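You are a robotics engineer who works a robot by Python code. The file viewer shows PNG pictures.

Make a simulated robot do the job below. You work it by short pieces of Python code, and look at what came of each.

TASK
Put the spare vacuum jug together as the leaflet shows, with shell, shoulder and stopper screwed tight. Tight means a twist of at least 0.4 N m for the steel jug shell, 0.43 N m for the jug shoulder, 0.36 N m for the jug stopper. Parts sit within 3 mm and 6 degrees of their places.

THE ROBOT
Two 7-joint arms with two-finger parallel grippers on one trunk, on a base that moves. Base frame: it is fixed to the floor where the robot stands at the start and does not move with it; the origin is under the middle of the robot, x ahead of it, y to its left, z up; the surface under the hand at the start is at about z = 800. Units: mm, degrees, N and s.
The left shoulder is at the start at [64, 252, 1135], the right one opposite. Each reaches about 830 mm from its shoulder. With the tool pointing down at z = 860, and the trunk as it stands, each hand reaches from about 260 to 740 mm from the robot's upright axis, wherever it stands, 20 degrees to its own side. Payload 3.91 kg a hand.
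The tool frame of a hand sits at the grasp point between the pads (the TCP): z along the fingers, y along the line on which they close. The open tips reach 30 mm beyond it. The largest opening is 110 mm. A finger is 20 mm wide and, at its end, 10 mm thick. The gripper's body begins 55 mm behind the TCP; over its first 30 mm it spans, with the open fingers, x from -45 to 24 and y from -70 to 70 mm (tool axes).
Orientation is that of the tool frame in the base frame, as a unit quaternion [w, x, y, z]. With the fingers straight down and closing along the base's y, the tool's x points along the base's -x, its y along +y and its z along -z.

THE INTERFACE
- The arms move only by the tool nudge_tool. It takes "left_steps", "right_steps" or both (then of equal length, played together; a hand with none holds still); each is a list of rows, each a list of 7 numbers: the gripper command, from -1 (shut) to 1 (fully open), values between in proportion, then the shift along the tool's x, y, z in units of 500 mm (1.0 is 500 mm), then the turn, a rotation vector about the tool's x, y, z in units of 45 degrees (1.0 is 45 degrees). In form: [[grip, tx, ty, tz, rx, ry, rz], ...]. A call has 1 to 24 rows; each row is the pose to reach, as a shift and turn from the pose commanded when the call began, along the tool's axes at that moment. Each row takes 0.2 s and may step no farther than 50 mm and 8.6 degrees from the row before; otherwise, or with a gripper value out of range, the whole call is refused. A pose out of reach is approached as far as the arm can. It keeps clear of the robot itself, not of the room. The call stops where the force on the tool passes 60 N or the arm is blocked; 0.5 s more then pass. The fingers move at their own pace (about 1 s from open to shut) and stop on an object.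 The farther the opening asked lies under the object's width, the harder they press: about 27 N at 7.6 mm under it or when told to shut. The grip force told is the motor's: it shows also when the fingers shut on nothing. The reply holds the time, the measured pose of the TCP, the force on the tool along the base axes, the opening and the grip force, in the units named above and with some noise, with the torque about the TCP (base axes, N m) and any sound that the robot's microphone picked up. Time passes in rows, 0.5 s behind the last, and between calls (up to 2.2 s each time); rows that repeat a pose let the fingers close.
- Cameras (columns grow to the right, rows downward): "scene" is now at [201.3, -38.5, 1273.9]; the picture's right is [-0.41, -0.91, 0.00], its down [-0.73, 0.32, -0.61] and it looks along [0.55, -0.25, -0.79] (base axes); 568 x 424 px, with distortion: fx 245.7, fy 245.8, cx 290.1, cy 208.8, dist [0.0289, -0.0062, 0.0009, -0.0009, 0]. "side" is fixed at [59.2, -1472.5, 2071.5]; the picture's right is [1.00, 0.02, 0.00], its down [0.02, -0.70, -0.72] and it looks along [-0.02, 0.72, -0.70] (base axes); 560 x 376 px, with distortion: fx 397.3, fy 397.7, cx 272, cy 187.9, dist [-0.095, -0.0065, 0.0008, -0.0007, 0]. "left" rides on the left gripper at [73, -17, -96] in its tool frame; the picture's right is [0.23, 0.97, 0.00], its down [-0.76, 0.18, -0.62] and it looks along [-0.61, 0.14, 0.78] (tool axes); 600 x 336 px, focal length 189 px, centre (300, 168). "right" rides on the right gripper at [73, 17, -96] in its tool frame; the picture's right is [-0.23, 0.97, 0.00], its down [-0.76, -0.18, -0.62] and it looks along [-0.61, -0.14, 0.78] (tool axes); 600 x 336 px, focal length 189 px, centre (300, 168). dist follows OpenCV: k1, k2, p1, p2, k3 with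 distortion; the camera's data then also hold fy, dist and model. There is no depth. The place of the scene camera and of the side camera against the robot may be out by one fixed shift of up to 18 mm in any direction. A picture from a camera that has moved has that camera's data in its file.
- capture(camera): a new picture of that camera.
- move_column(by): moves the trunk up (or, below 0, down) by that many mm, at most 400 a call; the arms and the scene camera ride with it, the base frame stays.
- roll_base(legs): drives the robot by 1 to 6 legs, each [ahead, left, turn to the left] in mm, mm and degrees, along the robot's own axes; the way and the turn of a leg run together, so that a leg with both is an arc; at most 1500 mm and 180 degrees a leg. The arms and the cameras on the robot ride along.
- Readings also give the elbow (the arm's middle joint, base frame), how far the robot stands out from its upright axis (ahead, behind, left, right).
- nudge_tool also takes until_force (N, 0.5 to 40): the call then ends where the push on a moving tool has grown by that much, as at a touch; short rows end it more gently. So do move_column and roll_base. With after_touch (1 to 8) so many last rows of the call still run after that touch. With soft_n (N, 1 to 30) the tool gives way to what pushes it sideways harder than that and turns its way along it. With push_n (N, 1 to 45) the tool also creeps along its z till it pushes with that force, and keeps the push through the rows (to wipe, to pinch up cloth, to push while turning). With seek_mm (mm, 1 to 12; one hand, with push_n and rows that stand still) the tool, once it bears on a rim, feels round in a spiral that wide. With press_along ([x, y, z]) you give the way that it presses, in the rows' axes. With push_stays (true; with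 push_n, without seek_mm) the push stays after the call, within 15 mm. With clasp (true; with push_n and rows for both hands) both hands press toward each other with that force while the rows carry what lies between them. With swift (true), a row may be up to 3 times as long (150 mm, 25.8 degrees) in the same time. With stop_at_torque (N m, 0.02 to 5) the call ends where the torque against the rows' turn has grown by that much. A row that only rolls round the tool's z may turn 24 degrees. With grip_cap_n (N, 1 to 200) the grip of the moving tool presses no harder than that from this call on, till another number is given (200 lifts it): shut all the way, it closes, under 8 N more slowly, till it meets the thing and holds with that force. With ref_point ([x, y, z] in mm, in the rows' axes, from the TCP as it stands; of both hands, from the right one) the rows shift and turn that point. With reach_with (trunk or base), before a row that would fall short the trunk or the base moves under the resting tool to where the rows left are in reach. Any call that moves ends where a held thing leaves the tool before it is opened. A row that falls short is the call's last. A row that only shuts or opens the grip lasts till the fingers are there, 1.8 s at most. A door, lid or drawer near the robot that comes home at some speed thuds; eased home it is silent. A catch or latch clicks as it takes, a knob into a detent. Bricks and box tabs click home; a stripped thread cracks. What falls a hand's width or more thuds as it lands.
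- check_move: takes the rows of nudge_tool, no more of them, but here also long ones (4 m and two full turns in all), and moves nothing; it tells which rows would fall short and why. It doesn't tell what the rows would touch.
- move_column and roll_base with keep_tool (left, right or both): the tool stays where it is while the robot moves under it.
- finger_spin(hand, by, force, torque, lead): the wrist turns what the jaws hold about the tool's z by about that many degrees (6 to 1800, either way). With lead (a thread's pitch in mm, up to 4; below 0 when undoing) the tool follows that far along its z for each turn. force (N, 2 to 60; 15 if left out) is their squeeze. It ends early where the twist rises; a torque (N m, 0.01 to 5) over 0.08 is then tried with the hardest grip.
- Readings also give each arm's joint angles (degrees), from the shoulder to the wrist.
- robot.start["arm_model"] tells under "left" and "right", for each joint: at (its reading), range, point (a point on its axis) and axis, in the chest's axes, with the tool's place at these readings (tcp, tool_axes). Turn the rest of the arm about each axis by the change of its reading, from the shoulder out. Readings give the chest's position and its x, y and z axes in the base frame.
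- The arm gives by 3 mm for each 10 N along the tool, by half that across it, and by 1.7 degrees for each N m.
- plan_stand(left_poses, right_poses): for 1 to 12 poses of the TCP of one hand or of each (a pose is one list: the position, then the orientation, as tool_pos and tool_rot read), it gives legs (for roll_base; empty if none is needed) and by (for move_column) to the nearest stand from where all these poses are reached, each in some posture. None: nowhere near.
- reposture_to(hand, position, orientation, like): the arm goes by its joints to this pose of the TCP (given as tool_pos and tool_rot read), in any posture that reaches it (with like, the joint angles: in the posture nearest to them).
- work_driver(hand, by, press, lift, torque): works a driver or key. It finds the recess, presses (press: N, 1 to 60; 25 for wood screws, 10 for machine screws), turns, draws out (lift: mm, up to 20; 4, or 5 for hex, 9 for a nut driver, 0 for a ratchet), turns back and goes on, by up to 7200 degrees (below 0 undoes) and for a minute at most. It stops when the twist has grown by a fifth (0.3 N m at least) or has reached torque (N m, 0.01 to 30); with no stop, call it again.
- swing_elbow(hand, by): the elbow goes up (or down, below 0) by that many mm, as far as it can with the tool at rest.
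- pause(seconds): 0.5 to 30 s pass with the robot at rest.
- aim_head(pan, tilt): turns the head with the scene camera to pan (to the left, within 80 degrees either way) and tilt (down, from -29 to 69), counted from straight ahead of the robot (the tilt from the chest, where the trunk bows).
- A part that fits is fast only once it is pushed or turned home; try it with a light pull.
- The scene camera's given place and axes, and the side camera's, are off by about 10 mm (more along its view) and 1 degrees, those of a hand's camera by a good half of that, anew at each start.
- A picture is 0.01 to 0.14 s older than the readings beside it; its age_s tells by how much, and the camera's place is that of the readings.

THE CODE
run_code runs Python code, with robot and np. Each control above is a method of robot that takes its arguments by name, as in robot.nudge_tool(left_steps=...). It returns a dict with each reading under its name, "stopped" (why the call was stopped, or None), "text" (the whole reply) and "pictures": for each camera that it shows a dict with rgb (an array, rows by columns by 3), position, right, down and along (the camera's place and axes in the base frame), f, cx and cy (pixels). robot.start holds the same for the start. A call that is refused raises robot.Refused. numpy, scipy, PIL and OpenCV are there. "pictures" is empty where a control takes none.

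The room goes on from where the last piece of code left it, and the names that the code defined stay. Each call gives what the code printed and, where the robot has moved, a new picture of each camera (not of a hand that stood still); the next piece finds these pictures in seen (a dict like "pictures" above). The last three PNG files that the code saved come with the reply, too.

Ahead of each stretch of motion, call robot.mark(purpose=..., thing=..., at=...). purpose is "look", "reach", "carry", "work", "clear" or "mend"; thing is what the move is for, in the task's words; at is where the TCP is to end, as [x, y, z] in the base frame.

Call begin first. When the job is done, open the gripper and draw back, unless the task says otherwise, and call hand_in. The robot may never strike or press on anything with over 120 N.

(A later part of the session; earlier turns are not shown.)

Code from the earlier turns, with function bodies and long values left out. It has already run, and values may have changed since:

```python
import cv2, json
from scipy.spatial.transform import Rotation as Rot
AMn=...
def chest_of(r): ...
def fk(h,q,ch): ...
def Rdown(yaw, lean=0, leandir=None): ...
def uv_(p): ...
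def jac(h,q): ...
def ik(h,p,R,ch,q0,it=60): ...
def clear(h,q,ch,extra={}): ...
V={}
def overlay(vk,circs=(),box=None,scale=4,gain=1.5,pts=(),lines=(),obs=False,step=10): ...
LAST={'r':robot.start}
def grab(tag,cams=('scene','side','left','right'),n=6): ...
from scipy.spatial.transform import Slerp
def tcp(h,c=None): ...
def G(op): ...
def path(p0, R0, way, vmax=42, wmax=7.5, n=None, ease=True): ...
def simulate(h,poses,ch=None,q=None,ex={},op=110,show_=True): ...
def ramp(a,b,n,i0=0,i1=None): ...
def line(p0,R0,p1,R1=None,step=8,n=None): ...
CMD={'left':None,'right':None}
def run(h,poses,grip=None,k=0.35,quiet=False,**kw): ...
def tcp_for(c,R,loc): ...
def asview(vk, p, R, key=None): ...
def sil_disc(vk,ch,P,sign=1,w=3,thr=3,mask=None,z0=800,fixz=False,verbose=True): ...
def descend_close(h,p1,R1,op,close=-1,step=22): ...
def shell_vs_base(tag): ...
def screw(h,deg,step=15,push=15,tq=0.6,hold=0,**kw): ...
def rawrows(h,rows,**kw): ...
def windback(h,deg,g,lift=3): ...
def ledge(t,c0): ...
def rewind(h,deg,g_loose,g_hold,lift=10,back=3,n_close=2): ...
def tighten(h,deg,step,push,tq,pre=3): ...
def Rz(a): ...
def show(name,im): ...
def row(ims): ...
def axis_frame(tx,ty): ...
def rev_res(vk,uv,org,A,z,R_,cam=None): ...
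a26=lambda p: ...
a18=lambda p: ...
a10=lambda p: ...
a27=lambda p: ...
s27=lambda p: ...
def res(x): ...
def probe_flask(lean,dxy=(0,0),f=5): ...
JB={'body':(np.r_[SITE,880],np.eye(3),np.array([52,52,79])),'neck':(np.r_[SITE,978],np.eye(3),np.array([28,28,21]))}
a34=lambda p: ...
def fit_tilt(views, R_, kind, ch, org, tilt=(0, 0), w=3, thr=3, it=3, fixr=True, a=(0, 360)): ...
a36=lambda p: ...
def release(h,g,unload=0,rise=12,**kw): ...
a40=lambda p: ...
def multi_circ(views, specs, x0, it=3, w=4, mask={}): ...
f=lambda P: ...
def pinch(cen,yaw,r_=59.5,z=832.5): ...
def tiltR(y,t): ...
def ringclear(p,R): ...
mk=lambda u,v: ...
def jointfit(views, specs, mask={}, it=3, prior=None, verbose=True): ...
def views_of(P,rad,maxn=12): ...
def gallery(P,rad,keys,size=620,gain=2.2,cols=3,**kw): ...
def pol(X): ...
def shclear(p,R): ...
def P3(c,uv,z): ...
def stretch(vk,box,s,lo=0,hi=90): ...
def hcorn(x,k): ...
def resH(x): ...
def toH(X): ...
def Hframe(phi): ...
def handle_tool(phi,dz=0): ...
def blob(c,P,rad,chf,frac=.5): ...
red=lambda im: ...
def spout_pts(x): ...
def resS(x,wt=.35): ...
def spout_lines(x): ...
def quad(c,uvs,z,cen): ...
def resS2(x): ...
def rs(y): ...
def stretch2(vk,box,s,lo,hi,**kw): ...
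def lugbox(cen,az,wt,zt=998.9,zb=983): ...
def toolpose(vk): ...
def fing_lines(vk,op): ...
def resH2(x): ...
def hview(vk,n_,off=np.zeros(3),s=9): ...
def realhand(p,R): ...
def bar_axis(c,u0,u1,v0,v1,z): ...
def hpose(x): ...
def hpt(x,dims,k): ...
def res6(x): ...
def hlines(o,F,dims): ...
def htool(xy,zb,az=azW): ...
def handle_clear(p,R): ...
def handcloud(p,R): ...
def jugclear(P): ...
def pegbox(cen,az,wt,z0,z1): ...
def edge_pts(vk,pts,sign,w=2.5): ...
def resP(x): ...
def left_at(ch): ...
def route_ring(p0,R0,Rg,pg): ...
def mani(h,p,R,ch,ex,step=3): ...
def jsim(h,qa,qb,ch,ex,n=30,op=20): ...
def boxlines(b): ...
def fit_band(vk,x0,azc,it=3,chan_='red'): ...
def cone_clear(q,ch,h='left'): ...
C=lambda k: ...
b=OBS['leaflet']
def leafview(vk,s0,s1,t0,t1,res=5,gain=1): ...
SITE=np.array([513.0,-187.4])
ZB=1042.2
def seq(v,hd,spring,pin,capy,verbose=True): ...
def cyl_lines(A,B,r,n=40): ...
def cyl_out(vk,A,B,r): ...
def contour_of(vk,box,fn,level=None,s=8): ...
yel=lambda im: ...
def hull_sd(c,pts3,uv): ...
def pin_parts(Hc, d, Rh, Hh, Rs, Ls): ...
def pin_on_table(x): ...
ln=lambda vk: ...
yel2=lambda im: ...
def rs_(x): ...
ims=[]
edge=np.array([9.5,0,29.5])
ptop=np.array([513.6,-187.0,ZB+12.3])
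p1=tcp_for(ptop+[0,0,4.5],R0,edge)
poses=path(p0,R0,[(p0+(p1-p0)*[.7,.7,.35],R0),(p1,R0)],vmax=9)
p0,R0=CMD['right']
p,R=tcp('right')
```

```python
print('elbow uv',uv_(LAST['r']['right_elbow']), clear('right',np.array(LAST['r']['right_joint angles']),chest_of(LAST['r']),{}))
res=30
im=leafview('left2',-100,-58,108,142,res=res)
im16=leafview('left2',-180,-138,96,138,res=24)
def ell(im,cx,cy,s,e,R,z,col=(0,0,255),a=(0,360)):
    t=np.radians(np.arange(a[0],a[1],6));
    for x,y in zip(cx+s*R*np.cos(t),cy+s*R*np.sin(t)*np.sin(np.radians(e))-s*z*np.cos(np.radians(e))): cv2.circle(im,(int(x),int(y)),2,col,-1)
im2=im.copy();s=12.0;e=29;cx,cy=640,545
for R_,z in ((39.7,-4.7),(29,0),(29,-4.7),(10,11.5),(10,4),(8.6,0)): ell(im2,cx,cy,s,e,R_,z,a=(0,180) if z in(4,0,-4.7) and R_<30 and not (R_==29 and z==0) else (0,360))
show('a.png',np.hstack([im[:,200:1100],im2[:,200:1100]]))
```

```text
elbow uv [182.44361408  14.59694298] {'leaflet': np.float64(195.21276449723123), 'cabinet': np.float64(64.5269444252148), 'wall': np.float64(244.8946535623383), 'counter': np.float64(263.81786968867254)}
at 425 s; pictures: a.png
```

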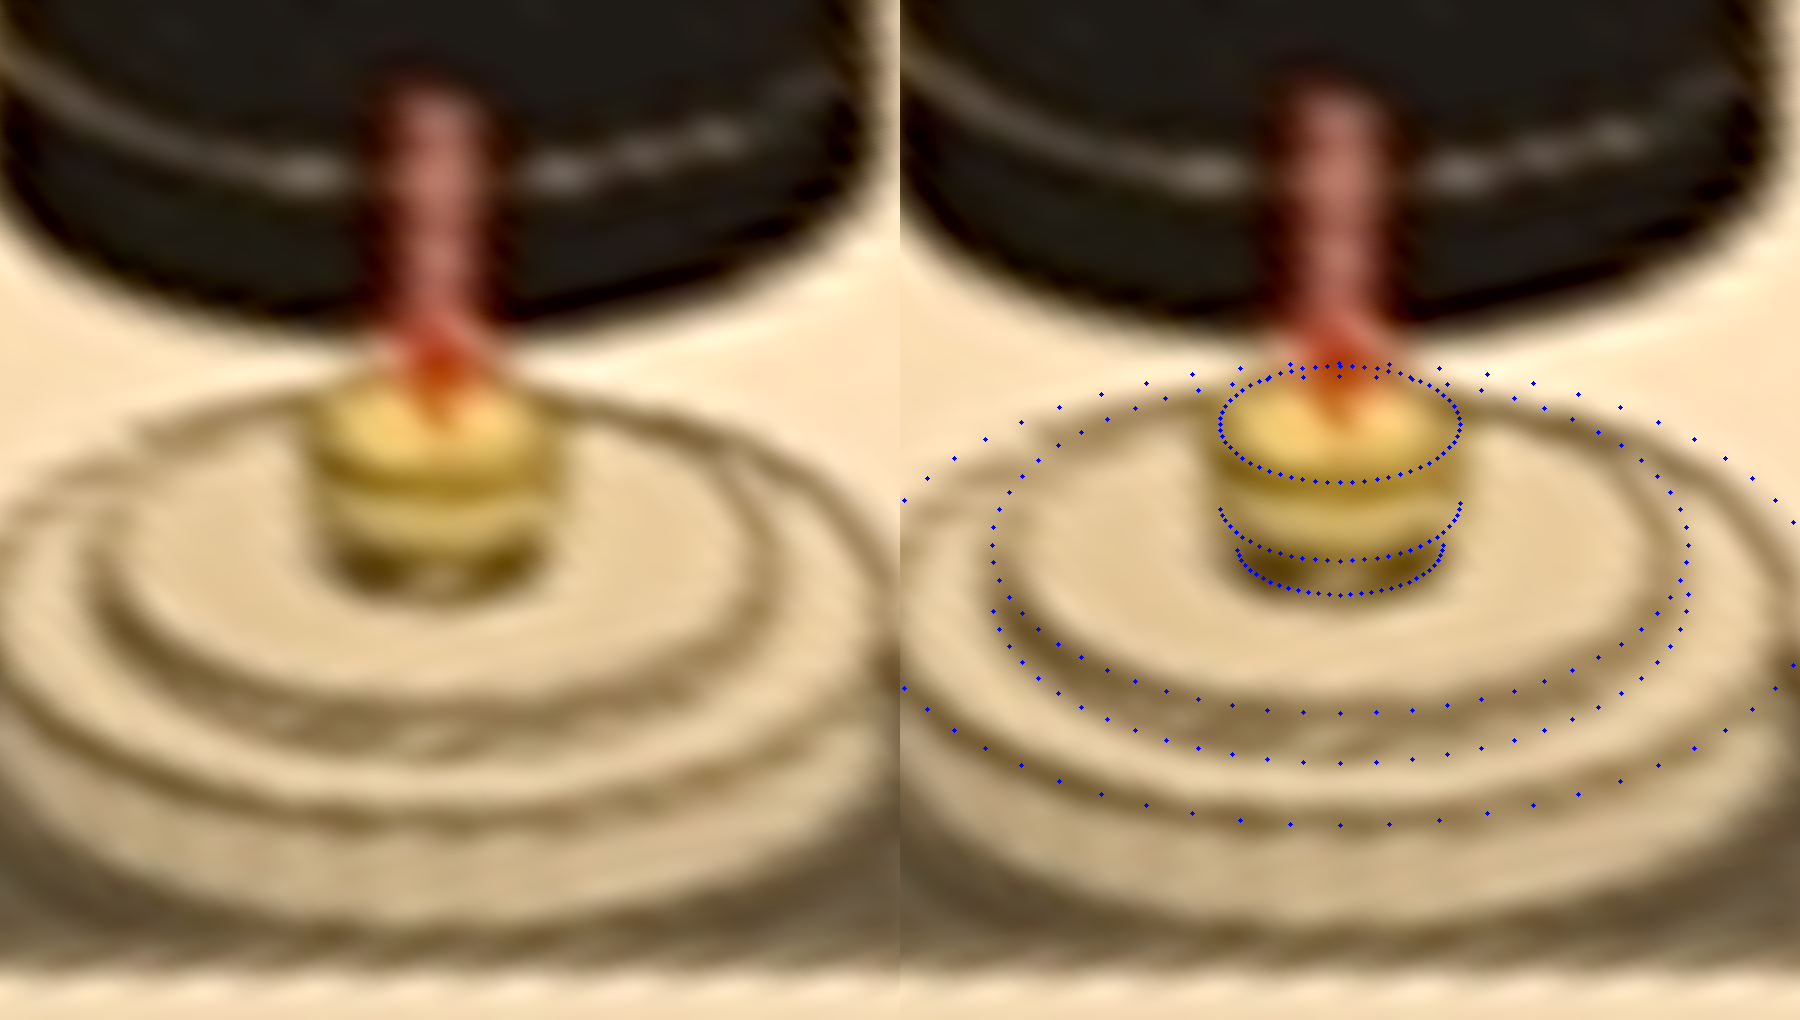

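```python
CAP=np.array([699.5,-609.5])
print(uv_(CAP))
p0,R0=CMD['right']
def capgrasp(yaw,lean,ld,zt=804.0):
    R=Rdown(yaw,lean,ld)
    # tip centre at height zt; cap axis passes the pad centre 6 mm above the tips
    c=np.r_[CAP,zt+6*np.cos(np.radians(lean))]
    return c-R[:,2]*24,R
for yaw,lean,ld in ((-15,10,-20),(0,10,-15),(-15,15,-15),(0,15,0),(15,12,-10)):
    pg,Rg=capgrasp(yaw,lean,ld)
    ph=pg+[0,0,42]-Rg[:,2]*0
    Rm=Slerp([0,1],Rot.from_matrix([R0,Rg]))
    way=[(p0+[-1,-8,16],R0),(np.array([530,-300,1085.]),Rm(.15).as_matrix()),(np.array([620,-490,960.]),Rm(.7).as_matrix()),(ph,Rg)]
    poses=path(p0,R0,way)
    print(yaw,lean,ld,pg.round(1))
    q=simulate('right',poses,ex=JB,op=100)
    q=simulate('right',line(ph,Rg,pg),q=q,op=100)
```

```text
[486.69109333  81.37778879]
-15 10 -20 [ 695.6 -608.1  833.5]
rows 16 end q [-61. 105.  13.  60. 127. -38.  20.] elbow [ 426. -578. 1258.] {'leaflet': (145, 0), 'cabinet': (25, 10), 'wall': (29, 15), 'counter': (43, 15), 'body': (92, 3), 'neck': (25, 1), 'handle': (51, 0), 'spout': (40, 0)}
ik short at 2 3.6
ik short at 3 8.3
ik short at 4 13.6
ik short at 5 18.5
rows 6 end q [-65. 116.  -5.  62. 163. -25.   2.] elbow [ 452. -535. 1263.] {'leaflet': (453, 4), 'cabinet': (43, 4), 'wall': (29, 5), 'counter': (1, 5)}
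0 10 -15 [ 695.5 -608.4  833.5]
rows 15 end q [  8.  73.  -8.  60.  75. -65.  11.] elbow [ 369. -619. 1153.] {'leaflet': (146, 0), 'cabinet': (31, 9), 'wall': (21, 14), 'counter': (42, 14), 'body': (92, 2), 'neck': (25, 1), 'handle': (51, 0), 'spout': (40, 0)}
rows 6 end q [ 14.  67. -12.  53.  71. -63.   7.] elbow [ 372. -601. 1123.] {'leaflet': (469, 5), 'cabinet': (153, 0), 'wall': (21, 0), 'counter': (0, 5)}
-15 15 -15 [ 693.5 -607.9  833. ]
rows 16 end q [-51. 107.  -1.  66. 128. -28.  23.] elbow [ 425. -579. 1273.] {'leaflet': (145, 0), 'cabinet': (26, 10), 'wall': (36, 15), 'counter': (43, 15), 'body': (91, 3), 'neck': (25, 1), 'handle': (51, 0), 'spout': (40, 0)}
ik short at 4 4.2
ik short at 5 9.3
rows 6 end q [-65. 112.   0.  64. 149. -20.  11.] elbow [ 443. -552. 1258.] {'leaflet': (459, 4), 'cabinet': (50, 4), 'wall': (36, 0), 'counter': (1, 5)}
0 15 0 [ 693.3 -609.5  833. ]
rows 15 end q [ -4.  80. -10.  65.  87. -51.  13.] elbow [ 364. -634. 1186.] {'leaflet': (145, 0), 'cabinet': (37, 9), 'wall': (28, 14), 'counter': (43, 14), 'body': (92, 2), 'neck': (25, 1), 'handle': (51, 0), 'spout': (40, 0)}
rows 6 end q [  5.  72. -14.  58.  81. -51.  10.] elbow [ 363. -620. 1143.] {'leaflet': (477, 5), 'cabinet': (141, 0), 'wall': (28, 0), 'counter': (1, 5)}
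15 12 -10 [ 694.6 -608.6  833.3]
rows 14 end q [  6.  79. -17.  62.  84. -56.  -2.] elbow [ 372. -626. 1179.] {'leaflet': (147, 0), 'cabinet': (36, 8), 'wall': (11, 13), 'counter': (39, 13), 'body': (91, 2), 'neck': (24, 1), 'handle': (51, 0), 'spout': (40, 0)}
rows 6 end q [ 13.  72. -20.  56.  79. -56.  -5.] elbow [ 372. -611. 1142.] {'leaflet': (473, 5), 'cabinet': (142, 0), 'wall': (11, 5), 'counter': (-3, 5)}
at 425 s; pictures: none, as the robot has not moved
```

```python
def trace(h,poses,q=None,ch=None):
    ch=ch or chest_of(LAST['r']);q=np.array(LAST['r'][h+'_joint angles'] if q is None else q,float);out=[]
    for p,R in poses:
        q,er=ik(h,p,R,ch,q,30);e=fk(h,q,ch)[2][3];out.append((int(uv_(e)[0]),int(e[2]),int(clear(h,q,ch,{})['cabinet'])))
    return out,q
pg,Rg=capgrasp(0,15,-5);ph=pg+[0,0,42]
Rm=Slerp([0,1],Rot.from_matrix([R0,Rg]))
for w1,f1,w2,f2 in (((530,-300,1085),.15,(620,-490,960),.7),((505,-300,1085),.2,(580,-480,940),.75),((505,-290,1090),.35,(590,-480,940),.9),((505,-300,1075),.05,(560,-470,930),.5),((500,-300,1085),.3,(540,-450,930),.8)):
    way=[(p0+[-2,-12,14],R0),(np.array(w1,float),Rm(f1).as_matrix()),(np.array(w2,float),Rm(f2).as_matrix()),(ph,Rg)]
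    poses=path(p0,R0,way);o,q=trace('right',poses);print(w1,w2,o);q=simulate('right',poses,ex=JB,op=100)
```

```text
(530, -300, 1085) (620, -490, 960) [(171, 1296, 61), (150, 1349, 57), (133, 1365, 56), (123, 1378, 54), (120, 1387, 52), (123, 1392, 47), (131, 1393, 42), (142, 1391, 39), (155, 1383, 35), (166, 1371, 33), (175, 1351, 37), (183, 1325, 50), (187, 1289, 64), (186, 1253, 85), (196, 1253, 76)]
rows 15 end q [-53.  99.  12.  65. 117. -33.  10.] elbow [ 405. -604. 1254.] {'leaflet': (149, 0), 'cabinet': (33, 9), 'wall': (29, 14), 'counter': (42, 14), 'body': (91, 2), 'neck': (24, 1), 'handle': (50, 0), 'spout': (39, 0)}
(505, -300, 1085) (580, -480, 940) [(171, 1301, 61), (147, 1360, 64), (124, 1391, 73), (111, 1412, 78), (112, 1429, 76), (127, 1448, 66), (150, 1452, 54), (168, 1436, 45), (182, 1417, 37), (189, 1395, 36), (190, 1366, 43), (190, 1333, 51), (191, 1295, 62), (189, 1259, 80), (196, 1253, 76)]
rows 15 end q [-53.  99.  12.  65. 117. -33.  10.] elbow [ 405. -604. 1254.] {'leaflet': (149, 0), 'cabinet': (37, 9), 'wall': (29, 14), 'counter': (42, 14), 'body': (90, 4), 'neck': (27, 1), 'handle': (50, 0), 'spout': (39, 0)}
(505, -290, 1090) (590, -480, 940) [(172, 1295, 62), (159, 1345, 63), (147, 1376, 68), (137, 1400, 74), (127, 1415, 80), (120, 1421, 82), (122, 1416, 78), (128, 1403, 71), (137, 1388, 66), (146, 1371, 64), (155, 1353, 61), (162, 1335, 61), (166, 1317, 66), (169, 1291, 76), (172, 1258, 93), (172, 1226, 110), (173, 1210, 119)]
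rows 17 end q [ 14.  85. -37.  65.  94. -45.  15.] elbow [ 377. -629. 1210.] {'leaflet': (148, 0), 'cabinet': (61, 10), 'wall': (29, 16), 'counter': (42, 16), 'body': (79, 6), 'neck': (26, 3), 'handle': (50, 0), 'spout': (39, 0)}
(505, -300, 1075) (560, -470, 930) [(171, 1301, 60), (147, 1342, 63), (126, 1353, 69), (113, 1365, 76), (111, 1368, 81), (116, 1365, 84), (125, 1358, 86), (135, 1350, 86), (145, 1344, 83), (155, 1342, 79), (166, 1336, 74), (177, 1326, 68), (188, 1312, 62), (196, 1293, 61), (203, 1276, 60), (207, 1269, 59)]
rows 16 end q [-51. 105.  -0.  65. 131. -28.   3.] elbow [ 420. -586. 1269.] {'leaflet': (150, 0), 'cabinet': (60, 15), 'wall': (29, 15), 'counter': (42, 15), 'body': (83, 3), 'neck': (25, 1), 'handle': (50, 0), 'spout': (39, 0)}
(500, -300, 1085) (540, -450, 930) [(172, 1296, 62), (155, 1353, 64), (138, 1388, 72), (124, 1416, 79), (115, 1434, 84), (117, 1426, 85), (124, 1397, 87), (132, 1372, 91), (140, 1351, 92), (146, 1335, 94), (150, 1329, 92), (155, 1319, 88), (161, 1304, 87), (166, 1282, 92), (170, 1253, 99), (173, 1227, 110), (175, 1213, 116)]
rows 17 end q [ 22.  86. -46.  65.  95. -44.  15.] elbow [ 379. -628. 1214.] {'leaflet': (149, 0), 'cabinet': (62, 0), 'wall': (29, 16), 'counter': (42, 16), 'body': (71, 6), 'neck': (28, 2), 'handle': (50, 0), 'spout': (39, 0)}
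at 425 s; pictures: none, as the robot has not moved
```

```python
ch=chest_of(LAST['r'])
qa=np.array([-6,78,16,128,91,-54,-14.]);pa=np.array([508.1,-224.7,1097.5])
o,q=trace('right',path(pa,R0,[(pa+(p1-pa)*[.7,.7,.35],R0),(p1,R0)],vmax=9),q=qa);print(o,q.round())
print(AMn['right']['rng'])
def swing_sim(h,p,R,q,dz,ch):
    q=np.array(q,float);z0=fk(h,q,ch)[2][3][2]
    for i in range(400):
        _,_,J,_=jac(h,q);n=np.linalg.svd(J)[2][-1]
        d=fk(h,q+n*.1,ch)[2][3][2]-fk(h,q,ch)[2][3][2]
        q,_=ik(h,p,R,ch,q+n*np.sign(d*dz)*1.0,10)
        if abs(fk(h,q,ch)[2][3][2]-z0)>=abs(dz): break
    return q
pl=p0+[-2,-14,16]
q0,_=ik('right',pl,R0,ch,LAST['r']['right_joint angles'])
for dz in (-100,-160,-220):
    qs=swing_sim('right',pl,R0,q0,dz,ch);print(dz,qs.round())
    for yaw,lean,ld in ((0,15,-5),(-10,12,-15)):
        pg,Rg=capgrasp(yaw,lean,ld);ph=pg+[0,0,42];Rm=Slerp([0,1],Rot.from_matrix([R0,Rg]))
        way=[(np.array([520,-300,1085.]),Rm(.2).as_matrix()),(np.array([600,-480,950.]),Rm(.78).as_matrix()),(ph,Rg)]
        poses=path(pl,R0,way);o,q=trace('right',poses,q=qs);print(o);q=simulate('right',poses,q=qs,ex=JB,op=100)
```

```text
[(163, 1193, 79), (170, 1214, 80), (179, 1276, 65), (182, 1291, 62), (183, 1296, 62)] [-10.  99.   7. 127.  97. -31. -11.]
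[[ -66.  170.]
 [ -23.  147.]
 [-147.  147.]
 [   2.  144.]
 [-164.  164.]
 [-115.  115.]
 [-172.  172.]]
-100 [ 166.   93. -158.  128.   94.  -46.  -11.]
[(156, 1207, 77), (130, 1169, 78), (110, 1148, 79), (94, 1136, 83), (82, 1129, 89), (74, 1126, 97), (70, 1124, 108), (71, 1124, 121), (75, 1125, 134), (81, 1128, 144), (90, 1131, 150), (121, 1187, 131), (153, 1222, 111), (177, 1236, 101), (187, 1238, 92)]
rows 15 end q [ 112.   85. -146.   65.  107.  -38.   13.] elbow [ 394. -616. 1238.] {'leaflet': (166, 0), 'cabinet': (78, 0), 'wall': (29, 14), 'counter': (42, 14), 'body': (89, 3), 'neck': (28, 1), 'handle': (56, 0), 'spout': (44, 0)}
[(157, 1211, 77), (134, 1175, 78), (115, 1154, 79), (100, 1142, 82), (89, 1135, 86), (81, 1131, 91), (77, 1129, 99), (76, 1129, 108), (78, 1130, 120), (82, 1132, 132), (89, 1135, 139), (100, 1140, 143), (135, 1203, 118), (164, 1230, 103), (186, 1240, 92), (196, 1239, 83)]
rows 16 end q [ 110.   82. -146.   63.  109.  -41.   22.] elbow [ 405. -604. 1240.] {'leaflet': (164, 0), 'cabinet': (78, 0), 'wall': (35, 15), 'counter': (43, 15), 'body': (89, 4), 'neck': (26, 1), 'handle': (55, 0), 'spout': (44, 0)}
-160 [ 166.   93. -158.  128.   94.  -46.  -11.]
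[(156, 1207, 77), (130, 1169, 78), (110, 1148, 79), (94, 1136, 83), (82, 1129, 89), (74, 1126, 97), (70, 1124, 108), (71, 1124, 121), (75, 1125, 134), (81, 1128, 144), (90, 1131, 150), (121, 1187, 131), (153, 1222, 111), (177, 1236, 101), (187, 1238, 92)]
rows 15 end q [ 112.   85. -146.   65.  107.  -38.   13.] elbow [ 394. -616. 1238.] {'leaflet': (166, 0), 'cabinet': (78, 0), 'wall': (29, 14), 'counter': (42, 14), 'body': (89, 3), 'neck': (28, 1), 'handle': (56, 0), 'spout': (44, 0)}
[(157, 1211, 77), (134, 1175, 78), (115, 1154, 79), (100, 1142, 82), (89, 1135, 86), (81, 1131, 91), (77, 1129, 99), (76, 1129, 108), (78, 1130, 120), (82, 1132, 132), (89, 1135, 139), (100, 1140, 143), (135, 1203, 118), (164, 1230, 103), (186, 1240, 92), (196, 1239, 83)]
rows 16 end q [ 110.   82. -146.   63.  109.  -41.   22.] elbow [ 405. -604. 1240.] {'leaflet': (164, 0), 'cabinet': (78, 0), 'wall': (35, 15), 'counter': (43, 15), 'body': (89, 4), 'neck': (26, 1), 'handle': (55, 0), 'spout': (44, 0)}
-220 [ 166.   93. -158.  128.   94.  -46.  -11.]
[(156, 1207, 77), (130, 1169, 78), (110, 1148, 79), (94, 1136, 83), (82, 1129, 89), (74, 1126, 97), (70, 1124, 108), (71, 1124, 121), (75, 1125, 134), (81, 1128, 144), (90, 1131, 150), (121, 1187, 131), (153, 1222, 111), (177, 1236, 101), (187, 1238, 92)]
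rows 15 end q [ 112.   85. -146.   65.  107.  -38.   13.] elbow [ 394. -616. 1238.] {'leaflet': (166, 0), 'cabinet': (78, 0), 'wall': (29, 14), 'counter': (42, 14), 'body': (89, 3), 'neck': (28, 1), 'handle': (56, 0), 'spout': (44, 0)}
[(157, 1211, 77), (134, 1175, 78), (115, 1154, 79), (100, 1142, 82), (89, 1135, 86), (81, 1131, 91), (77, 1129, 99), (76, 1129, 108), (78, 1130, 120), (82, 1132, 132), (89, 1135, 139), (100, 1140, 143), (135, 1203, 118), (164, 1230, 103), (186, 1240, 92), (196, 1239, 83)]
rows 16 end q [ 110.   82. -146.   63.  109.  -41.   22.] elbow [ 405. -604. 1240.] {'leaflet': (164, 0), 'cabinet': (78, 0), 'wall': (35, 15), 'counter': (43, 15), 'body': (89, 4), 'neck': (26, 1), 'handle': (55, 0), 'spout': (44, 0)}
at 425 s; pictures: none, as the robot has not moved
```

```python
rng_=np.random.default_rng(1)
import time
qnow=np.array(LAST['r']['right_joint angles'],float)
def evalp(poses,q=None):
    q=qnow.copy() if q is None else q;mz=0;mc=1e9;er_=0;dq=0
    for p,R in poses:
        q2,er=ik('right',p,R,ch,q,30);dq=max(dq,np.abs(q2-q).max());q=q2;er_=max(er_,er)
        mz=max(mz,fk('right',q,ch)[2][3][2]);mc=min(mc,clear('right',q,ch,{})['cabinet'])
    return mz,mc,er_,dq,q
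res_=[];t0=time.time()
while time.time()-t0<45:
    yaw=rng_.uniform(-8,10);lean=rng_.uniform(12,18);ld=yaw-rng_.uniform(0,10)
    pg,Rg=capgrasp(yaw,lean,ld);ph=pg+[0,0,42];Rm=Slerp([0,1],Rot.from_matrix([R0,Rg]))
    w0=p0+[rng_.uniform(-12,6),rng_.uniform(-35,-15),rng_.uniform(10,20)]
    w1=np.array([rng_.uniform(490,550),rng_.uniform(-330,-290),rng_.uniform(1040,1100)]);f1=rng_.uniform(0,.4)
    w2=np.array([rng_.uniform(560,640),rng_.uniform(-520,-450),rng_.uniform(910,980)]);f2=rng_.uniform(.55,.95)
    poses=path(p0,R0,[(w0,R0),(w1,Rm(f1).as_matrix()),(w2,Rm(f2).as_matrix()),(ph,Rg)])
    mz,mc,er,dq,q=evalp(poses)
    if er==0: res_.append((mz-mc+max(0,-q[0])*3+len(poses)*3,round(mz),round(mc),round(dq),q.round(),len(poses),(yaw,lean,ld,w0,w1,f1,w2,f2)))
res_.sort(key=lambda x:x[0]);print(len(res_))
for x in res_[:8]: print(x[1:6],[np.round(y,2).tolist() for y in x[6]])
```

```text
1942
(1152, 75, 31, array([  0.,  62.,  16.,  65.,  59., -70.,   8.]), 15) [-0.16, 14.59, -6.28, [515.37, -232.52, 1096.2], [515.53, -312.09, 1083.44], 0.16, [600.25, -490.77, 913.92], 0.75]
(1156, 75, 31, array([  2.,  65.,  12.,  62.,  65., -69.,   4.]), 14) [2.45, 12.83, 1.61, [515.99, -229.36, 1097.88], [509.42, -305.84, 1065.59], 0.18, [586.07, -499.58, 955.68], 0.67]
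(1153, 75, 31, array([ -0.,  63.,  16.,  64.,  61., -69.,   7.]), 16) [0.04, 14.51, -1.29, [514.71, -232.45, 1099.69], [510.11, -300.94, 1066.61], 0.08, [580.69, -492.27, 934.78], 0.74]
(1152, 73, 32, array([  2.,  65.,  11.,  62.,  65., -69.,   7.]), 16) [-0.01, 12.5, -0.71, [514.48, -222.9, 1098.5], [538.97, -301.35, 1067.62], 0.3, [602.38, -468.13, 972.47], 0.81]
(1152, 77, 31, array([ -2.,  67.,  12.,  63.,  69., -65.,  -1.]), 15) [9.04, 14.43, 4.67, [516.27, -231.1, 1096.28], [532.05, -296.39, 1055.34], 0.02, [614.1, -458.28, 970.79], 0.6]
(1157, 76, 30, array([  1.,  64.,  14.,  64.,  61., -70.,   9.]), 16) [0.23, 13.93, -7.49, [514.49, -224.01, 1096.69], [492.44, -299.2, 1066.67], 0.24, [564.4, -474.54, 963.62], 0.72]
(1154, 75, 31, array([ -2.,  62.,  17.,  68.,  56., -69.,  15.]), 15) [-3.53, 16.84, -12.99, [515.12, -231.97, 1100.06], [511.47, -306.65, 1064.26], 0.21, [576.6, -460.08, 977.52], 0.61]
(1157, 76, 30, array([ -1.,  66.,  12.,  64.,  67., -66.,   6.]), 15) [2.61, 14.13, 0.04, [514.24, -223.67, 1096.33], [503.38, -307.12, 1057.97], 0.21, [635.46, -495.04, 947.35], 0.84]
at 425 s; pictures: none, as the robot has not moved
```

```python
YC,LC,DC=0,13,-4
pg,Rg=capgrasp(YC,LC,DC);ph=pg+[0,0,40];Rm=Slerp([0,1],Rot.from_matrix([R0,Rg]))
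def mk(p0,R0,d=np.zeros(3)):
    return path(p0,R0,[(p0+[5,-22,13],R0),(np.array([520,-305,1072.])+d,Rm(.17).as_matrix()),(np.array([595,-485,950.])+d,Rm(.72).as_matrix()),(ph+d,Rg)])
poses=mk(p0,R0);print(trace('right',poses)[0],[(x[0]-p0).round() for x in poses[:2]])
for i in range(8):
    d=rng_.normal(0,2,3);dR=Rot.from_rotvec(rng_.normal(0,.007,3)).as_matrix()
    ps=[(p+d,dR@R) for p,R in poses];print(evalp(ps))
q=simulate('right',poses,ex=JB,op=100);q=simulate('right',line(ph,Rg,pg),q=q,op=100)
```

```text
[(166, 1199, 73), (136, 1147, 76), (107, 1119, 84), (85, 1105, 92), (69, 1098, 99), (60, 1094, 106), (55, 1093, 115), (55, 1094, 125), (59, 1095, 136), (66, 1097, 149), (77, 1101, 158), (94, 1107, 162), (116, 1114, 163), (134, 1116, 167), (143, 1115, 169)] [array([  5., -20.,  13.]), array([  7., -59.,   5.])]
(np.float64(1205.1133377583838), np.float64(74.87346140633447), 0, np.float64(20.953445373955905), array([  2.12896861,  64.81386227,  11.23359758,  62.43212017,
        63.39339687, -69.1574338 ,   8.1194019 ]))
(np.float64(1416.38946534164), np.float64(35.83325734501537), 0, np.float64(30.62168798232211), array([-53.77888162, 100.22846108,  10.64663821,  64.59383201,
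       120.38661851, -34.19779565,   7.83605528]))
(np.float64(1412.429045089513), np.float64(37.15199828653907), 0, np.float64(29.95114083271569), array([-59.39926065, 101.63631233,  13.61242045,  62.27136565,
       124.83764031, -33.53835717,   5.32475303]))
(np.float64(1220.000260628239), np.float64(73.94768605933014), 0, np.float64(18.365466545944567), array([  1.34579614,  64.03010849,  13.11585701,  63.37499142,
        61.90193199, -69.13199991,   7.78366559]))
(np.float64(1218.4582101478106), np.float64(76.7906176117385), 0, np.float64(18.00629481124621), array([  0.28762047,  63.9686613 ,  13.73311711,  64.16359722,
        62.43626087, -69.2652652 ,   7.99862294]))
(np.float64(1204.819276281985), np.float64(71.49519986458442), 0, np.float64(21.311203387362976), array([  2.29544733,  65.66658994,  10.21776859,  62.31502831,
        64.81383791, -68.8905407 ,   7.85964094]))
(np.float64(1190.9036740300267), np.float64(75.34569343085236), 0, np.float64(22.62975367286788), array([  1.28618362,  65.45903838,  11.12080073,  62.08744313,
        65.48420494, -67.86992131,   7.3069293 ]))
(np.float64(1207.2210297265174), np.float64(71.01391605891322), 0, np.float64(20.910724010788822), array([  2.39444103,  65.32012786,  10.68423832,  62.26960578,
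        64.25243201, -68.90143387,   7.38212038]))
rows 15 end q [  2.  65.  11.  63.  64. -69.   8.] elbow [ 348. -618. 1116.] {'leaflet': (152, 0), 'cabinet': (74, 0), 'wall': (26, 14), 'counter': (41, 14), 'body': (81, 3), 'neck': (21, 1), 'handle': (49, 0), 'spout': (38, 0)}
rows 5 end q [  7.  61.   6.  56.  62. -65.   5.] elbow [ 353. -602. 1096.] {'leaflet': (470, 4), 'cabinet': (175, 0), 'wall': (26, 4), 'counter': (1, 4)}
at 425 s; pictures: none, as the robot has not moved
```

```python
for off in ([5,-22,13],[10,-20,12],[14,-20,12],[10,-14,8],[16,-28,10]):
    def mk(p0,R0,d=np.zeros(3)):
        return [(p0+np.array(off)*[.45,.4,.6],R0)]+path(p0+np.array(off)*[.45,.4,.6],R0,[(p0+np.array(off)*1.3,R0),(np.array([532,-305,1072.])+d,Rm(.15).as_matrix()),(np.array([600,-485,950.])+d,Rm(.72).as_matrix()),(ph+d,Rg)])
    poses=mk(p0,R0);out=[]
    for i in range(20):
        d=rng_.normal(0,2,3);dR=Rot.from_rotvec(rng_.normal(0,.007,3)).as_matrix()
        out.append(int(evalp([(p+d,dR@R) for p,R in poses])[0]))
    print(off,len(poses),sorted(out));simulate('right',poses,ex=JB,op=100)
```

```text
[5, -22, 13] 16 [1237, 1279, 1280, 1281, 1398, 1399, 1399, 1400, 1400, 1400, 1400, 1401, 1402, 1402, 1403, 1404, 1404, 1405, 1405, 1408]
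rows 16 end q [-58. 101.  14.  63. 123. -34.   5.] elbow [ 413. -595. 1254.] {'leaflet': (141, 0), 'cabinet': (35, 10), 'wall': (26, 15), 'counter': (41, 15), 'body': (81, 4), 'neck': (22, 0), 'handle': (44, 0), 'spout': (32, 0)}
[10, -20, 12] 16 [1214, 1229, 1255, 1267, 1272, 1272, 1274, 1277, 1281, 1283, 1286, 1289, 1401, 1401, 1402, 1404, 1405, 1405, 1405, 1406]
rows 16 end q [  1.  65.  11.  63.  64. -69.   8.] elbow [ 349. -619. 1117.] {'leaflet': (139, 0), 'cabinet': (63, 0), 'wall': (26, 15), 'counter': (41, 15), 'body': (81, 3), 'neck': (21, 0), 'handle': (43, 0), 'spout': (32, 0)}
[14, -20, 12] 16 [1221, 1248, 1264, 1266, 1268, 1272, 1272, 1274, 1276, 1276, 1276, 1277, 1278, 1280, 1282, 1286, 1286, 1291, 1405, 1407]
rows 16 end q [  1.  66.  10.  63.  65. -68.   9.] elbow [ 349. -619. 1118.] {'leaflet': (139, 0), 'cabinet': (62, 0), 'wall': (26, 15), 'counter': (41, 15), 'body': (81, 3), 'neck': (21, 0), 'handle': (43, 0), 'spout': (32, 0)}
[10, -14, 8] 16 [1268, 1276, 1277, 1282, 1283, 1283, 1284, 1285, 1285, 1285, 1286, 1288, 1404, 1404, 1404, 1404, 1404, 1406, 1407, 1407]
rows 16 end q [  1.  66.  10.  63.  65. -68.   8.] elbow [ 349. -619. 1118.] {'leaflet': (137, 0), 'cabinet': (62, 0), 'wall': (26, 15), 'counter': (41, 15), 'body': (81, 3), 'neck': (19, 0), 'handle': (41, 0), 'spout': (29, 0)}
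[16, -28, 10] 16 [1207, 1210, 1214, 1225, 1228, 1235, 1239, 1240, 1243, 1258, 1260, 1261, 1263, 1272, 1274, 1275, 1275, 1408, 1409, 1411]
rows 16 end q [  1.  66.  11.  63.  65. -68.   8.] elbow [ 349. -619. 1117.] {'leaflet': (142, 0), 'cabinet': (63, 1), 'wall': (26, 15), 'counter': (41, 15), 'body': (81, 3), 'neck': (20, 0), 'handle': (42, 0), 'spout': (30, 0)}
at 425 s; pictures: none, as the robot has not moved
```

```python
robot.mark(purpose='reach',thing='black jug cap',at=pg.round(0).tolist())
pa=p0+[8,-12,8]
poses=[(pa,R0)]+path(pa,R0,[(p0+[20,-38,13],R0),(np.array([538,-305,1072.]),Rm(.15).as_matrix())],ease=False)
print(len(poses),evalp(poses));simulate('right',poses,ex=JB,op=100)
r=run('right',poses,ramp(G(0),G(60),len(poses),1))
```

```text
4 (np.float64(1244.6275294186476), np.float64(61.5126838729786), 0, np.float64(19.01416122351509), array([-16.69052312,  63.05533286,  36.04446769, 125.0336689 ,
        85.65407957, -70.21601131, -13.80496823]))
rows 4 end q [-17.  63.  36. 125.  86. -70. -14.] elbow [ 310. -647. 1120.] {'leaflet': (143, 0), 'cabinet': (62, 1), 'wall': (206, 3), 'counter': (240, 3), 'body': (81, 3), 'neck': (21, 0), 'handle': (44, 0), 'spout': (32, 0)}
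t 426.1 right tcp [ 538.6 -306.  1069.1] err [ 0.6 -1.  -2.9] [ 0.2 -0.2  0.5] rd-cam [-0.4  0.   2.4]
  F [0.4, 0.0, -0.2] T [0.03, -0.03, 0.02] open 59.9 grip 0.0 q [-18, 63, 37, 125, 86, -69, -15] elbow [308, -647, 1122]
  | right joints allow a turn about the tool's z of: [190.0, -150.0]
at 426 s; pictures: scene, right, side
```

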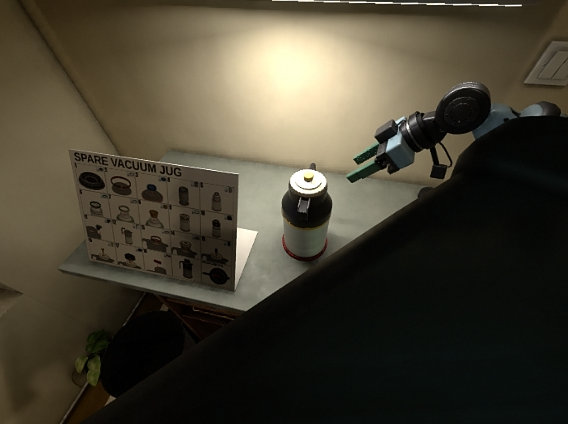

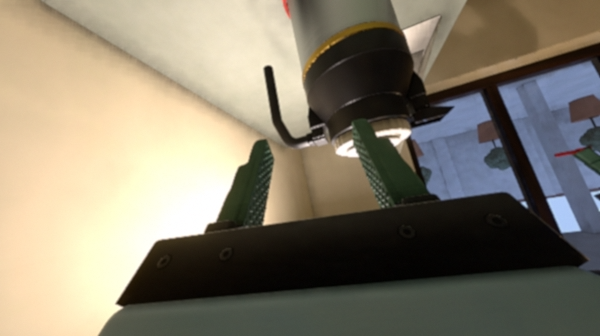

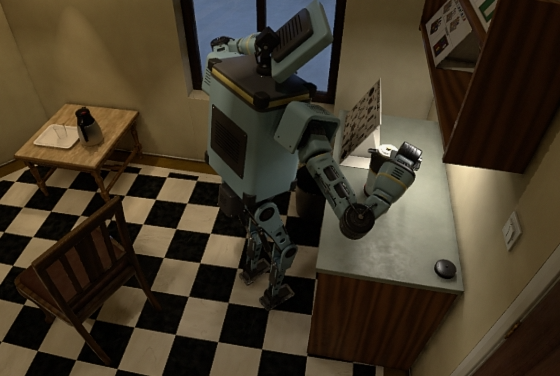

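```python
grab('117',('scene','right'),10);asview('right117',*CMD['right'],key='right117c')
p0,R0=CMD['right'];qnow=np.array(LAST['r']['right_joint angles'],float);ch=chest_of(LAST['r'])
YC,LC,DC=-8,13,-10
pg,Rg=capgrasp(YC,LC,DC);ph=pg+[-2,0,38];Rm=Slerp([0,1],Rot.from_matrix([R0,Rg]))
poses=path(p0,R0,[(np.array([610,-490,955.]),Rm(.68).as_matrix()),(ph,Rg)])
q=simulate('right',poses,ex=JB,op=100);q=simulate('right',line(ph,Rg,pg),q=q,op=100)
r=run('right',poses,ramp(G(60),G(100),len(poses),0,5))
grab('118',('right',),10);asview('right118',*CMD['right'],key='right118c')
for k in ('right118','right118c'): Pc=sil_disc(k,'g',[699.5,-609.5,816.4,38.7],sign=-1,w=6,thr=4)
show('a.png',overlay('right118c',box=(200,20,420,220),scale=5,gain=1.5,circs=[(Pc[0],Pc[1],800,Pc[3]),(Pc[0],Pc[1],Pc[2],Pc[3])]))
```

```text
rows 13 end q [  1.  66.  10.  64.  64. -68.  18.] elbow [ 348. -619. 1118.] {'leaflet': (230, 0), 'cabinet': (81, 0), 'wall': (37, 12), 'counter': (39, 12), 'body': (78, 0), 'neck': (42, 0), 'handle': (90, 0), 'spout': (83, 0)}
rows 5 end q [  7.  62.   5.  57.  61. -65.  15.] elbow [ 354. -601. 1098.] {'leaflet': (469, 4), 'cabinet': (175, 0), 'wall': (35, 4), 'counter': (1, 4)}
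t 429.2 right tcp [ 690.6 -609.3  869.6] err [-1.6 -0.8 -1.6] [ 0.1  0.3 -0. ] rd-cam [0.7 0.9 0.6]
  F [-0.1, 0.6, 0.6] T [0.0, 0.0, 0.01] open 99.9 grip 0.0 q [1, 65, 11, 64, 62, -69, 17] elbow [345, -618, 1112]
  | right joints allow a turn about the tool's z of: [220.0, -190.0]
right118 [ 700.57 -610.52  816.71   38.47] [30, 55] 0.27
right118c [ 702.49 -610.24  817.08   38.7 ] [30, 55] 0.27
at 429 s; pictures: scene, right, side, a.png
```

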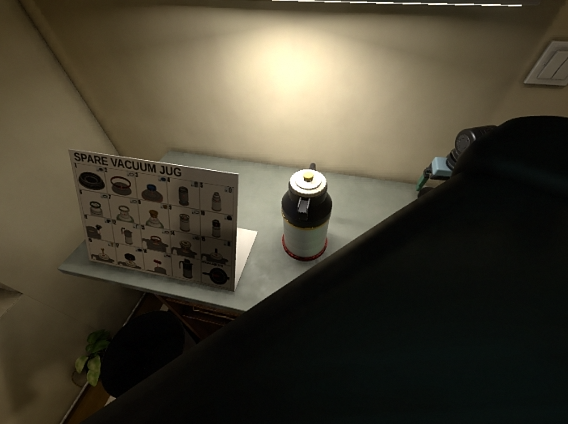

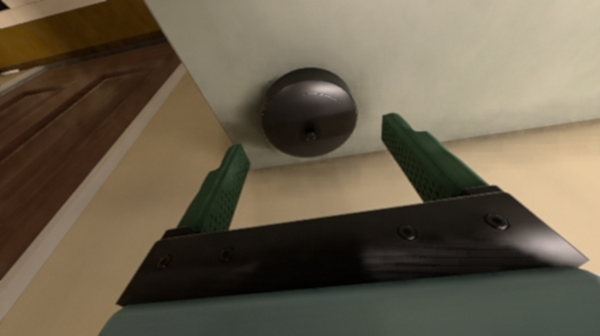

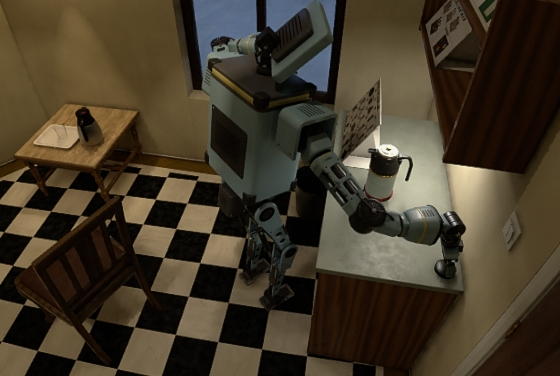

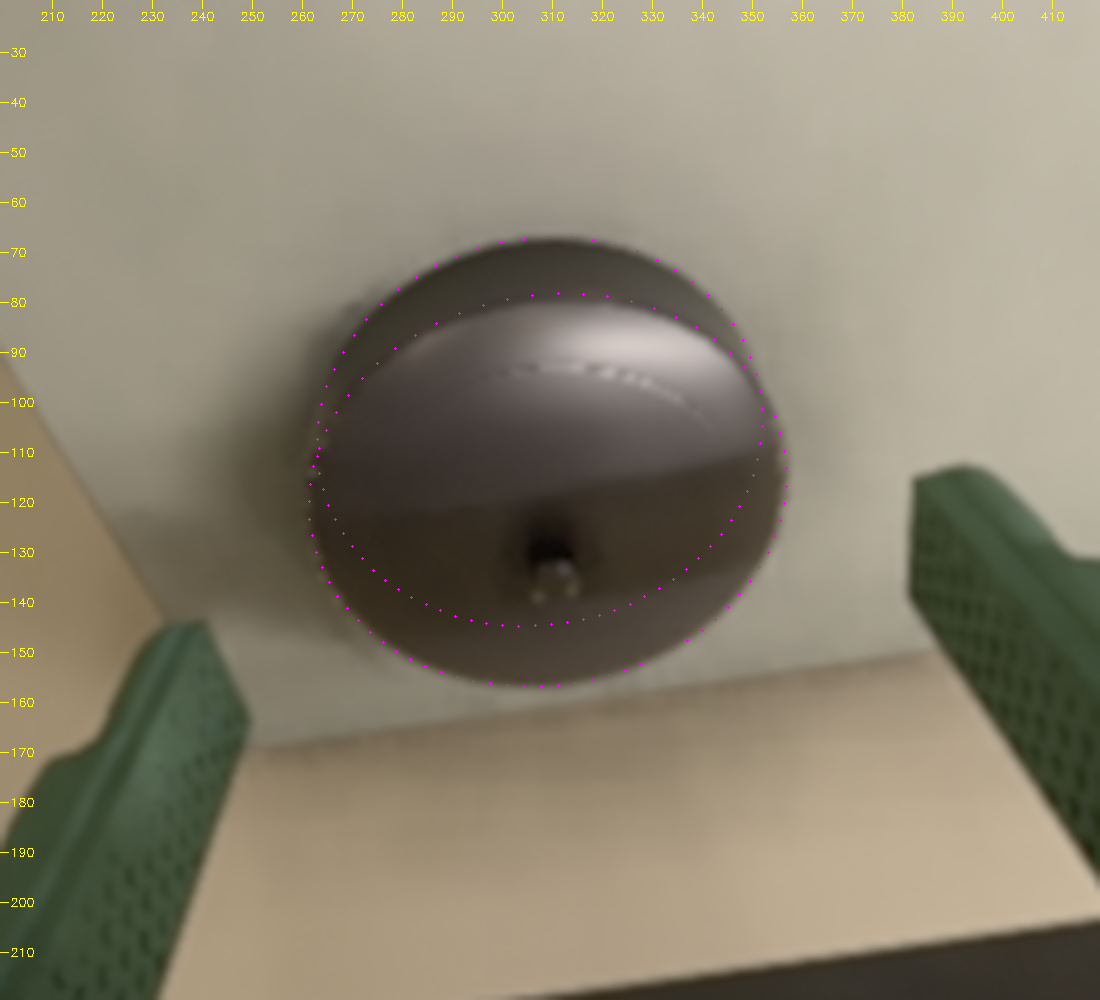

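```python
CAP=np.array([701.7,-610.3])
pg,Rg=capgrasp(YC,LC,DC,zt=805.5)
r=descend_close('right',pg,Rg,G(92),close=-1,step=14)
grab('119',('right',),10);asview('right119',*CMD['right'],key='right119c')
def fingmask(u,v): return True
for k in ('right119','right119c'): Pc=sil_disc(k,'g',[701.7,-610.3,817,38.7],sign=-1,w=5,thr=4,mask=lambda u,v:275<u<345)
show('a.png',overlay('right119c',box=(210,40,420,230),scale=5,gain=1.6,circs=[(Pc[0],Pc[1],800,Pc[3]),(Pc[0],Pc[1],Pc[2],Pc[3])]))
```

```text
t 431.3 right tcp [ 698.6 -608.   834.9] err [2.2 1.4 0.2] [0.1 0.  0. ] rd-cam [-0.8  0.3 -0.3]
  F [-0.6, -0.1, -0.5] T [0.03, 0.01, 0.0] open 78.5 grip 27.1 q [9, 61, 6, 56, 60, -66, 14] elbow [358, -596, 1094]
  | right joints allow a turn about the tool's z of: [220.0, -190.0]
right119 [ 702.92 -608.69  816.56   38.83] [16, 23] 0.1
right119c [ 701.54 -609.53  816.58   38.79] [16, 23] 0.09
at 431 s; pictures: scene, right, side, a.png
```

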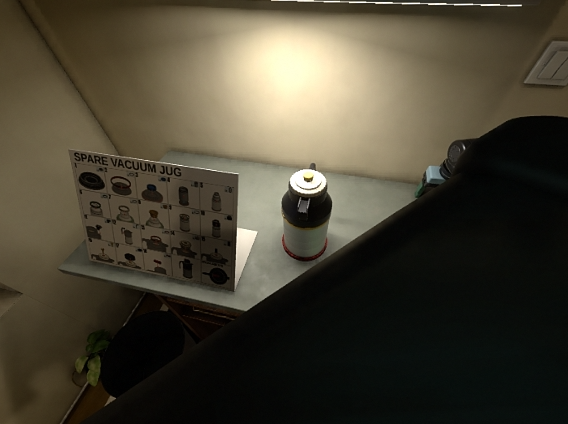

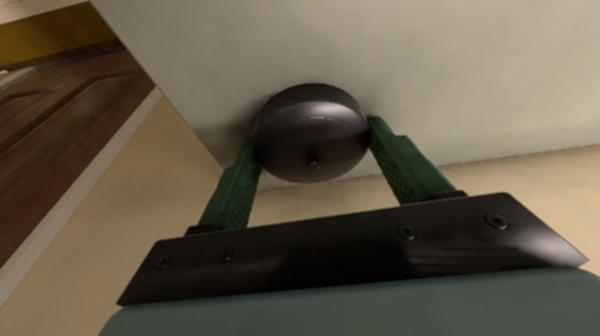

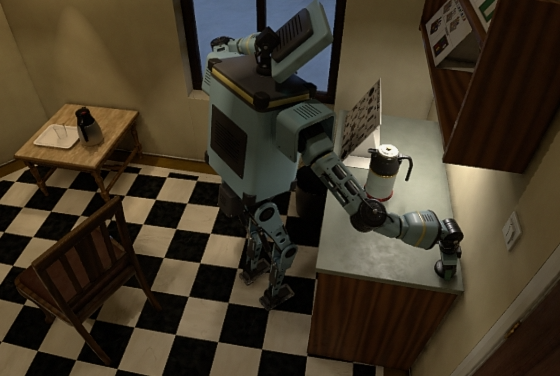

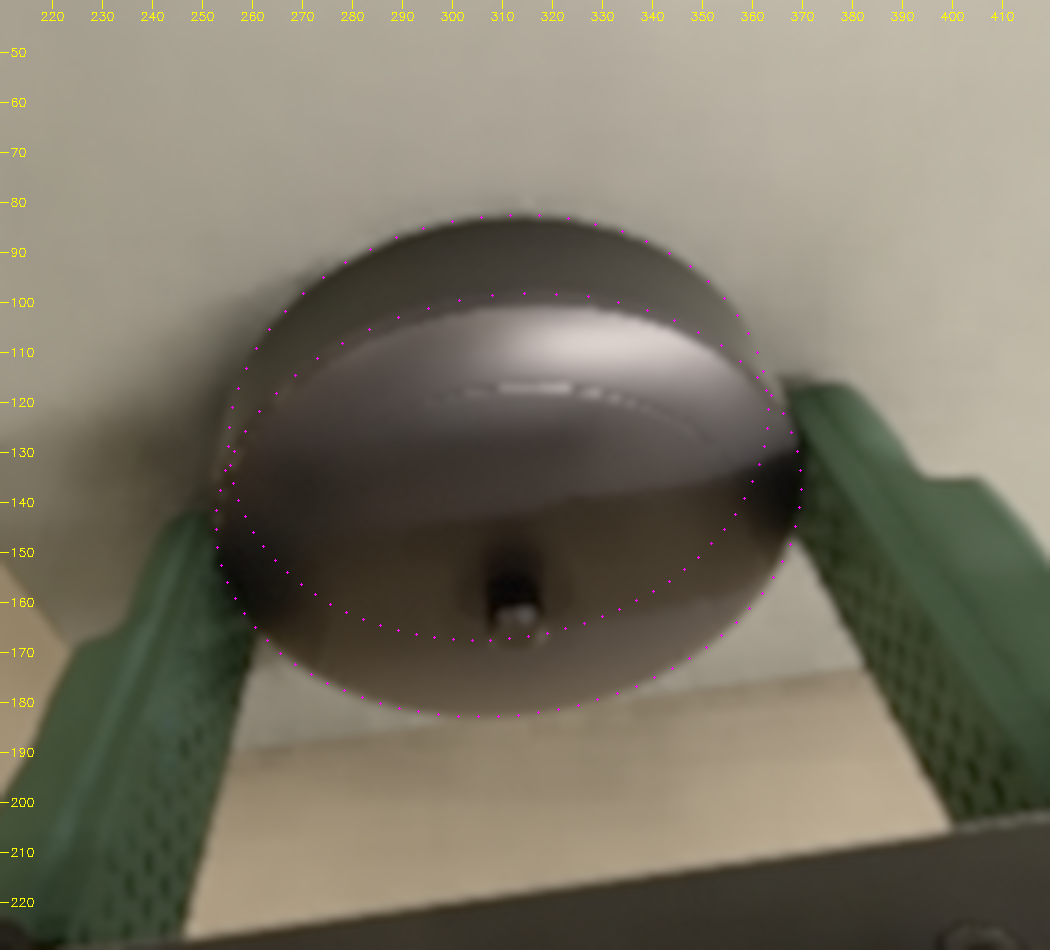

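```python
p0,R0=CMD['right'];qnow=np.array(LAST['r']['right_joint angles'],float);ch=chest_of(LAST['r'])
locC=R0.T@(np.array([701.5,-609.5,800])-p0);print(locC, uv_(SITE))
RC0=R0.copy()
for dyaw in (10,25,40,55,70,85):
    R1=Rot.from_euler('z',dyaw,degrees=True).as_matrix()@R0;Rm=Slerp([0,1],Rot.from_matrix([R0,R1]))
    p1=tcp_for([SITE[0],SITE[1],1066],R1,locC)
    way=[(p0+[-8,3,35],R0),(np.array([590,-450,1010.]),Rm(.45).as_matrix()),(np.array([530,-280,1108.]),Rm(.85).as_matrix()),(p1,R1)]
    poses=path(p0,R0,way);print(dyaw,evalp(poses)[:4]);q=simulate('right',poses,ex=JB,op=80)
    ps=line(p1,R1,p1-[0,0,30]);o,q=trace('right',ps,q=q);print('   ',o,q.round(),mani('right',q))
```

```text
[ 3.62449622  0.16226563 34.86907062] [223.07624938 460.13612077]
10 (np.float64(1406.235982360176), np.float64(39.546061932413295), 0, np.float64(11.488812131383039))
rows 16 end q [-33. 130.  37. 121.  96. -66.  94.] elbow [ 439. -470. 1406.] {'leaflet': (98, 15), 'cabinet': (40, 11), 'wall': (36, 0), 'counter': (26, 0), 'body': (99, 15), 'neck': (26, 15), 'handle': (62, 12), 'spout': (53, 15)}
Traceback (most recent call last):
  File "code281", line 10, in <module>
    ps=line(p1,R1,p1-[0,0,30]);o,q=trace('right',ps,q=q);print('   ',o,q.round(),mani('right',q))
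                                                                                 ~~~~^^^^^^^^^^^
TypeError: mani() missing 3 required positional arguments: 'R', 'ch', and 'ex'
at 431 s; pictures: none, as the robot has not moved
```

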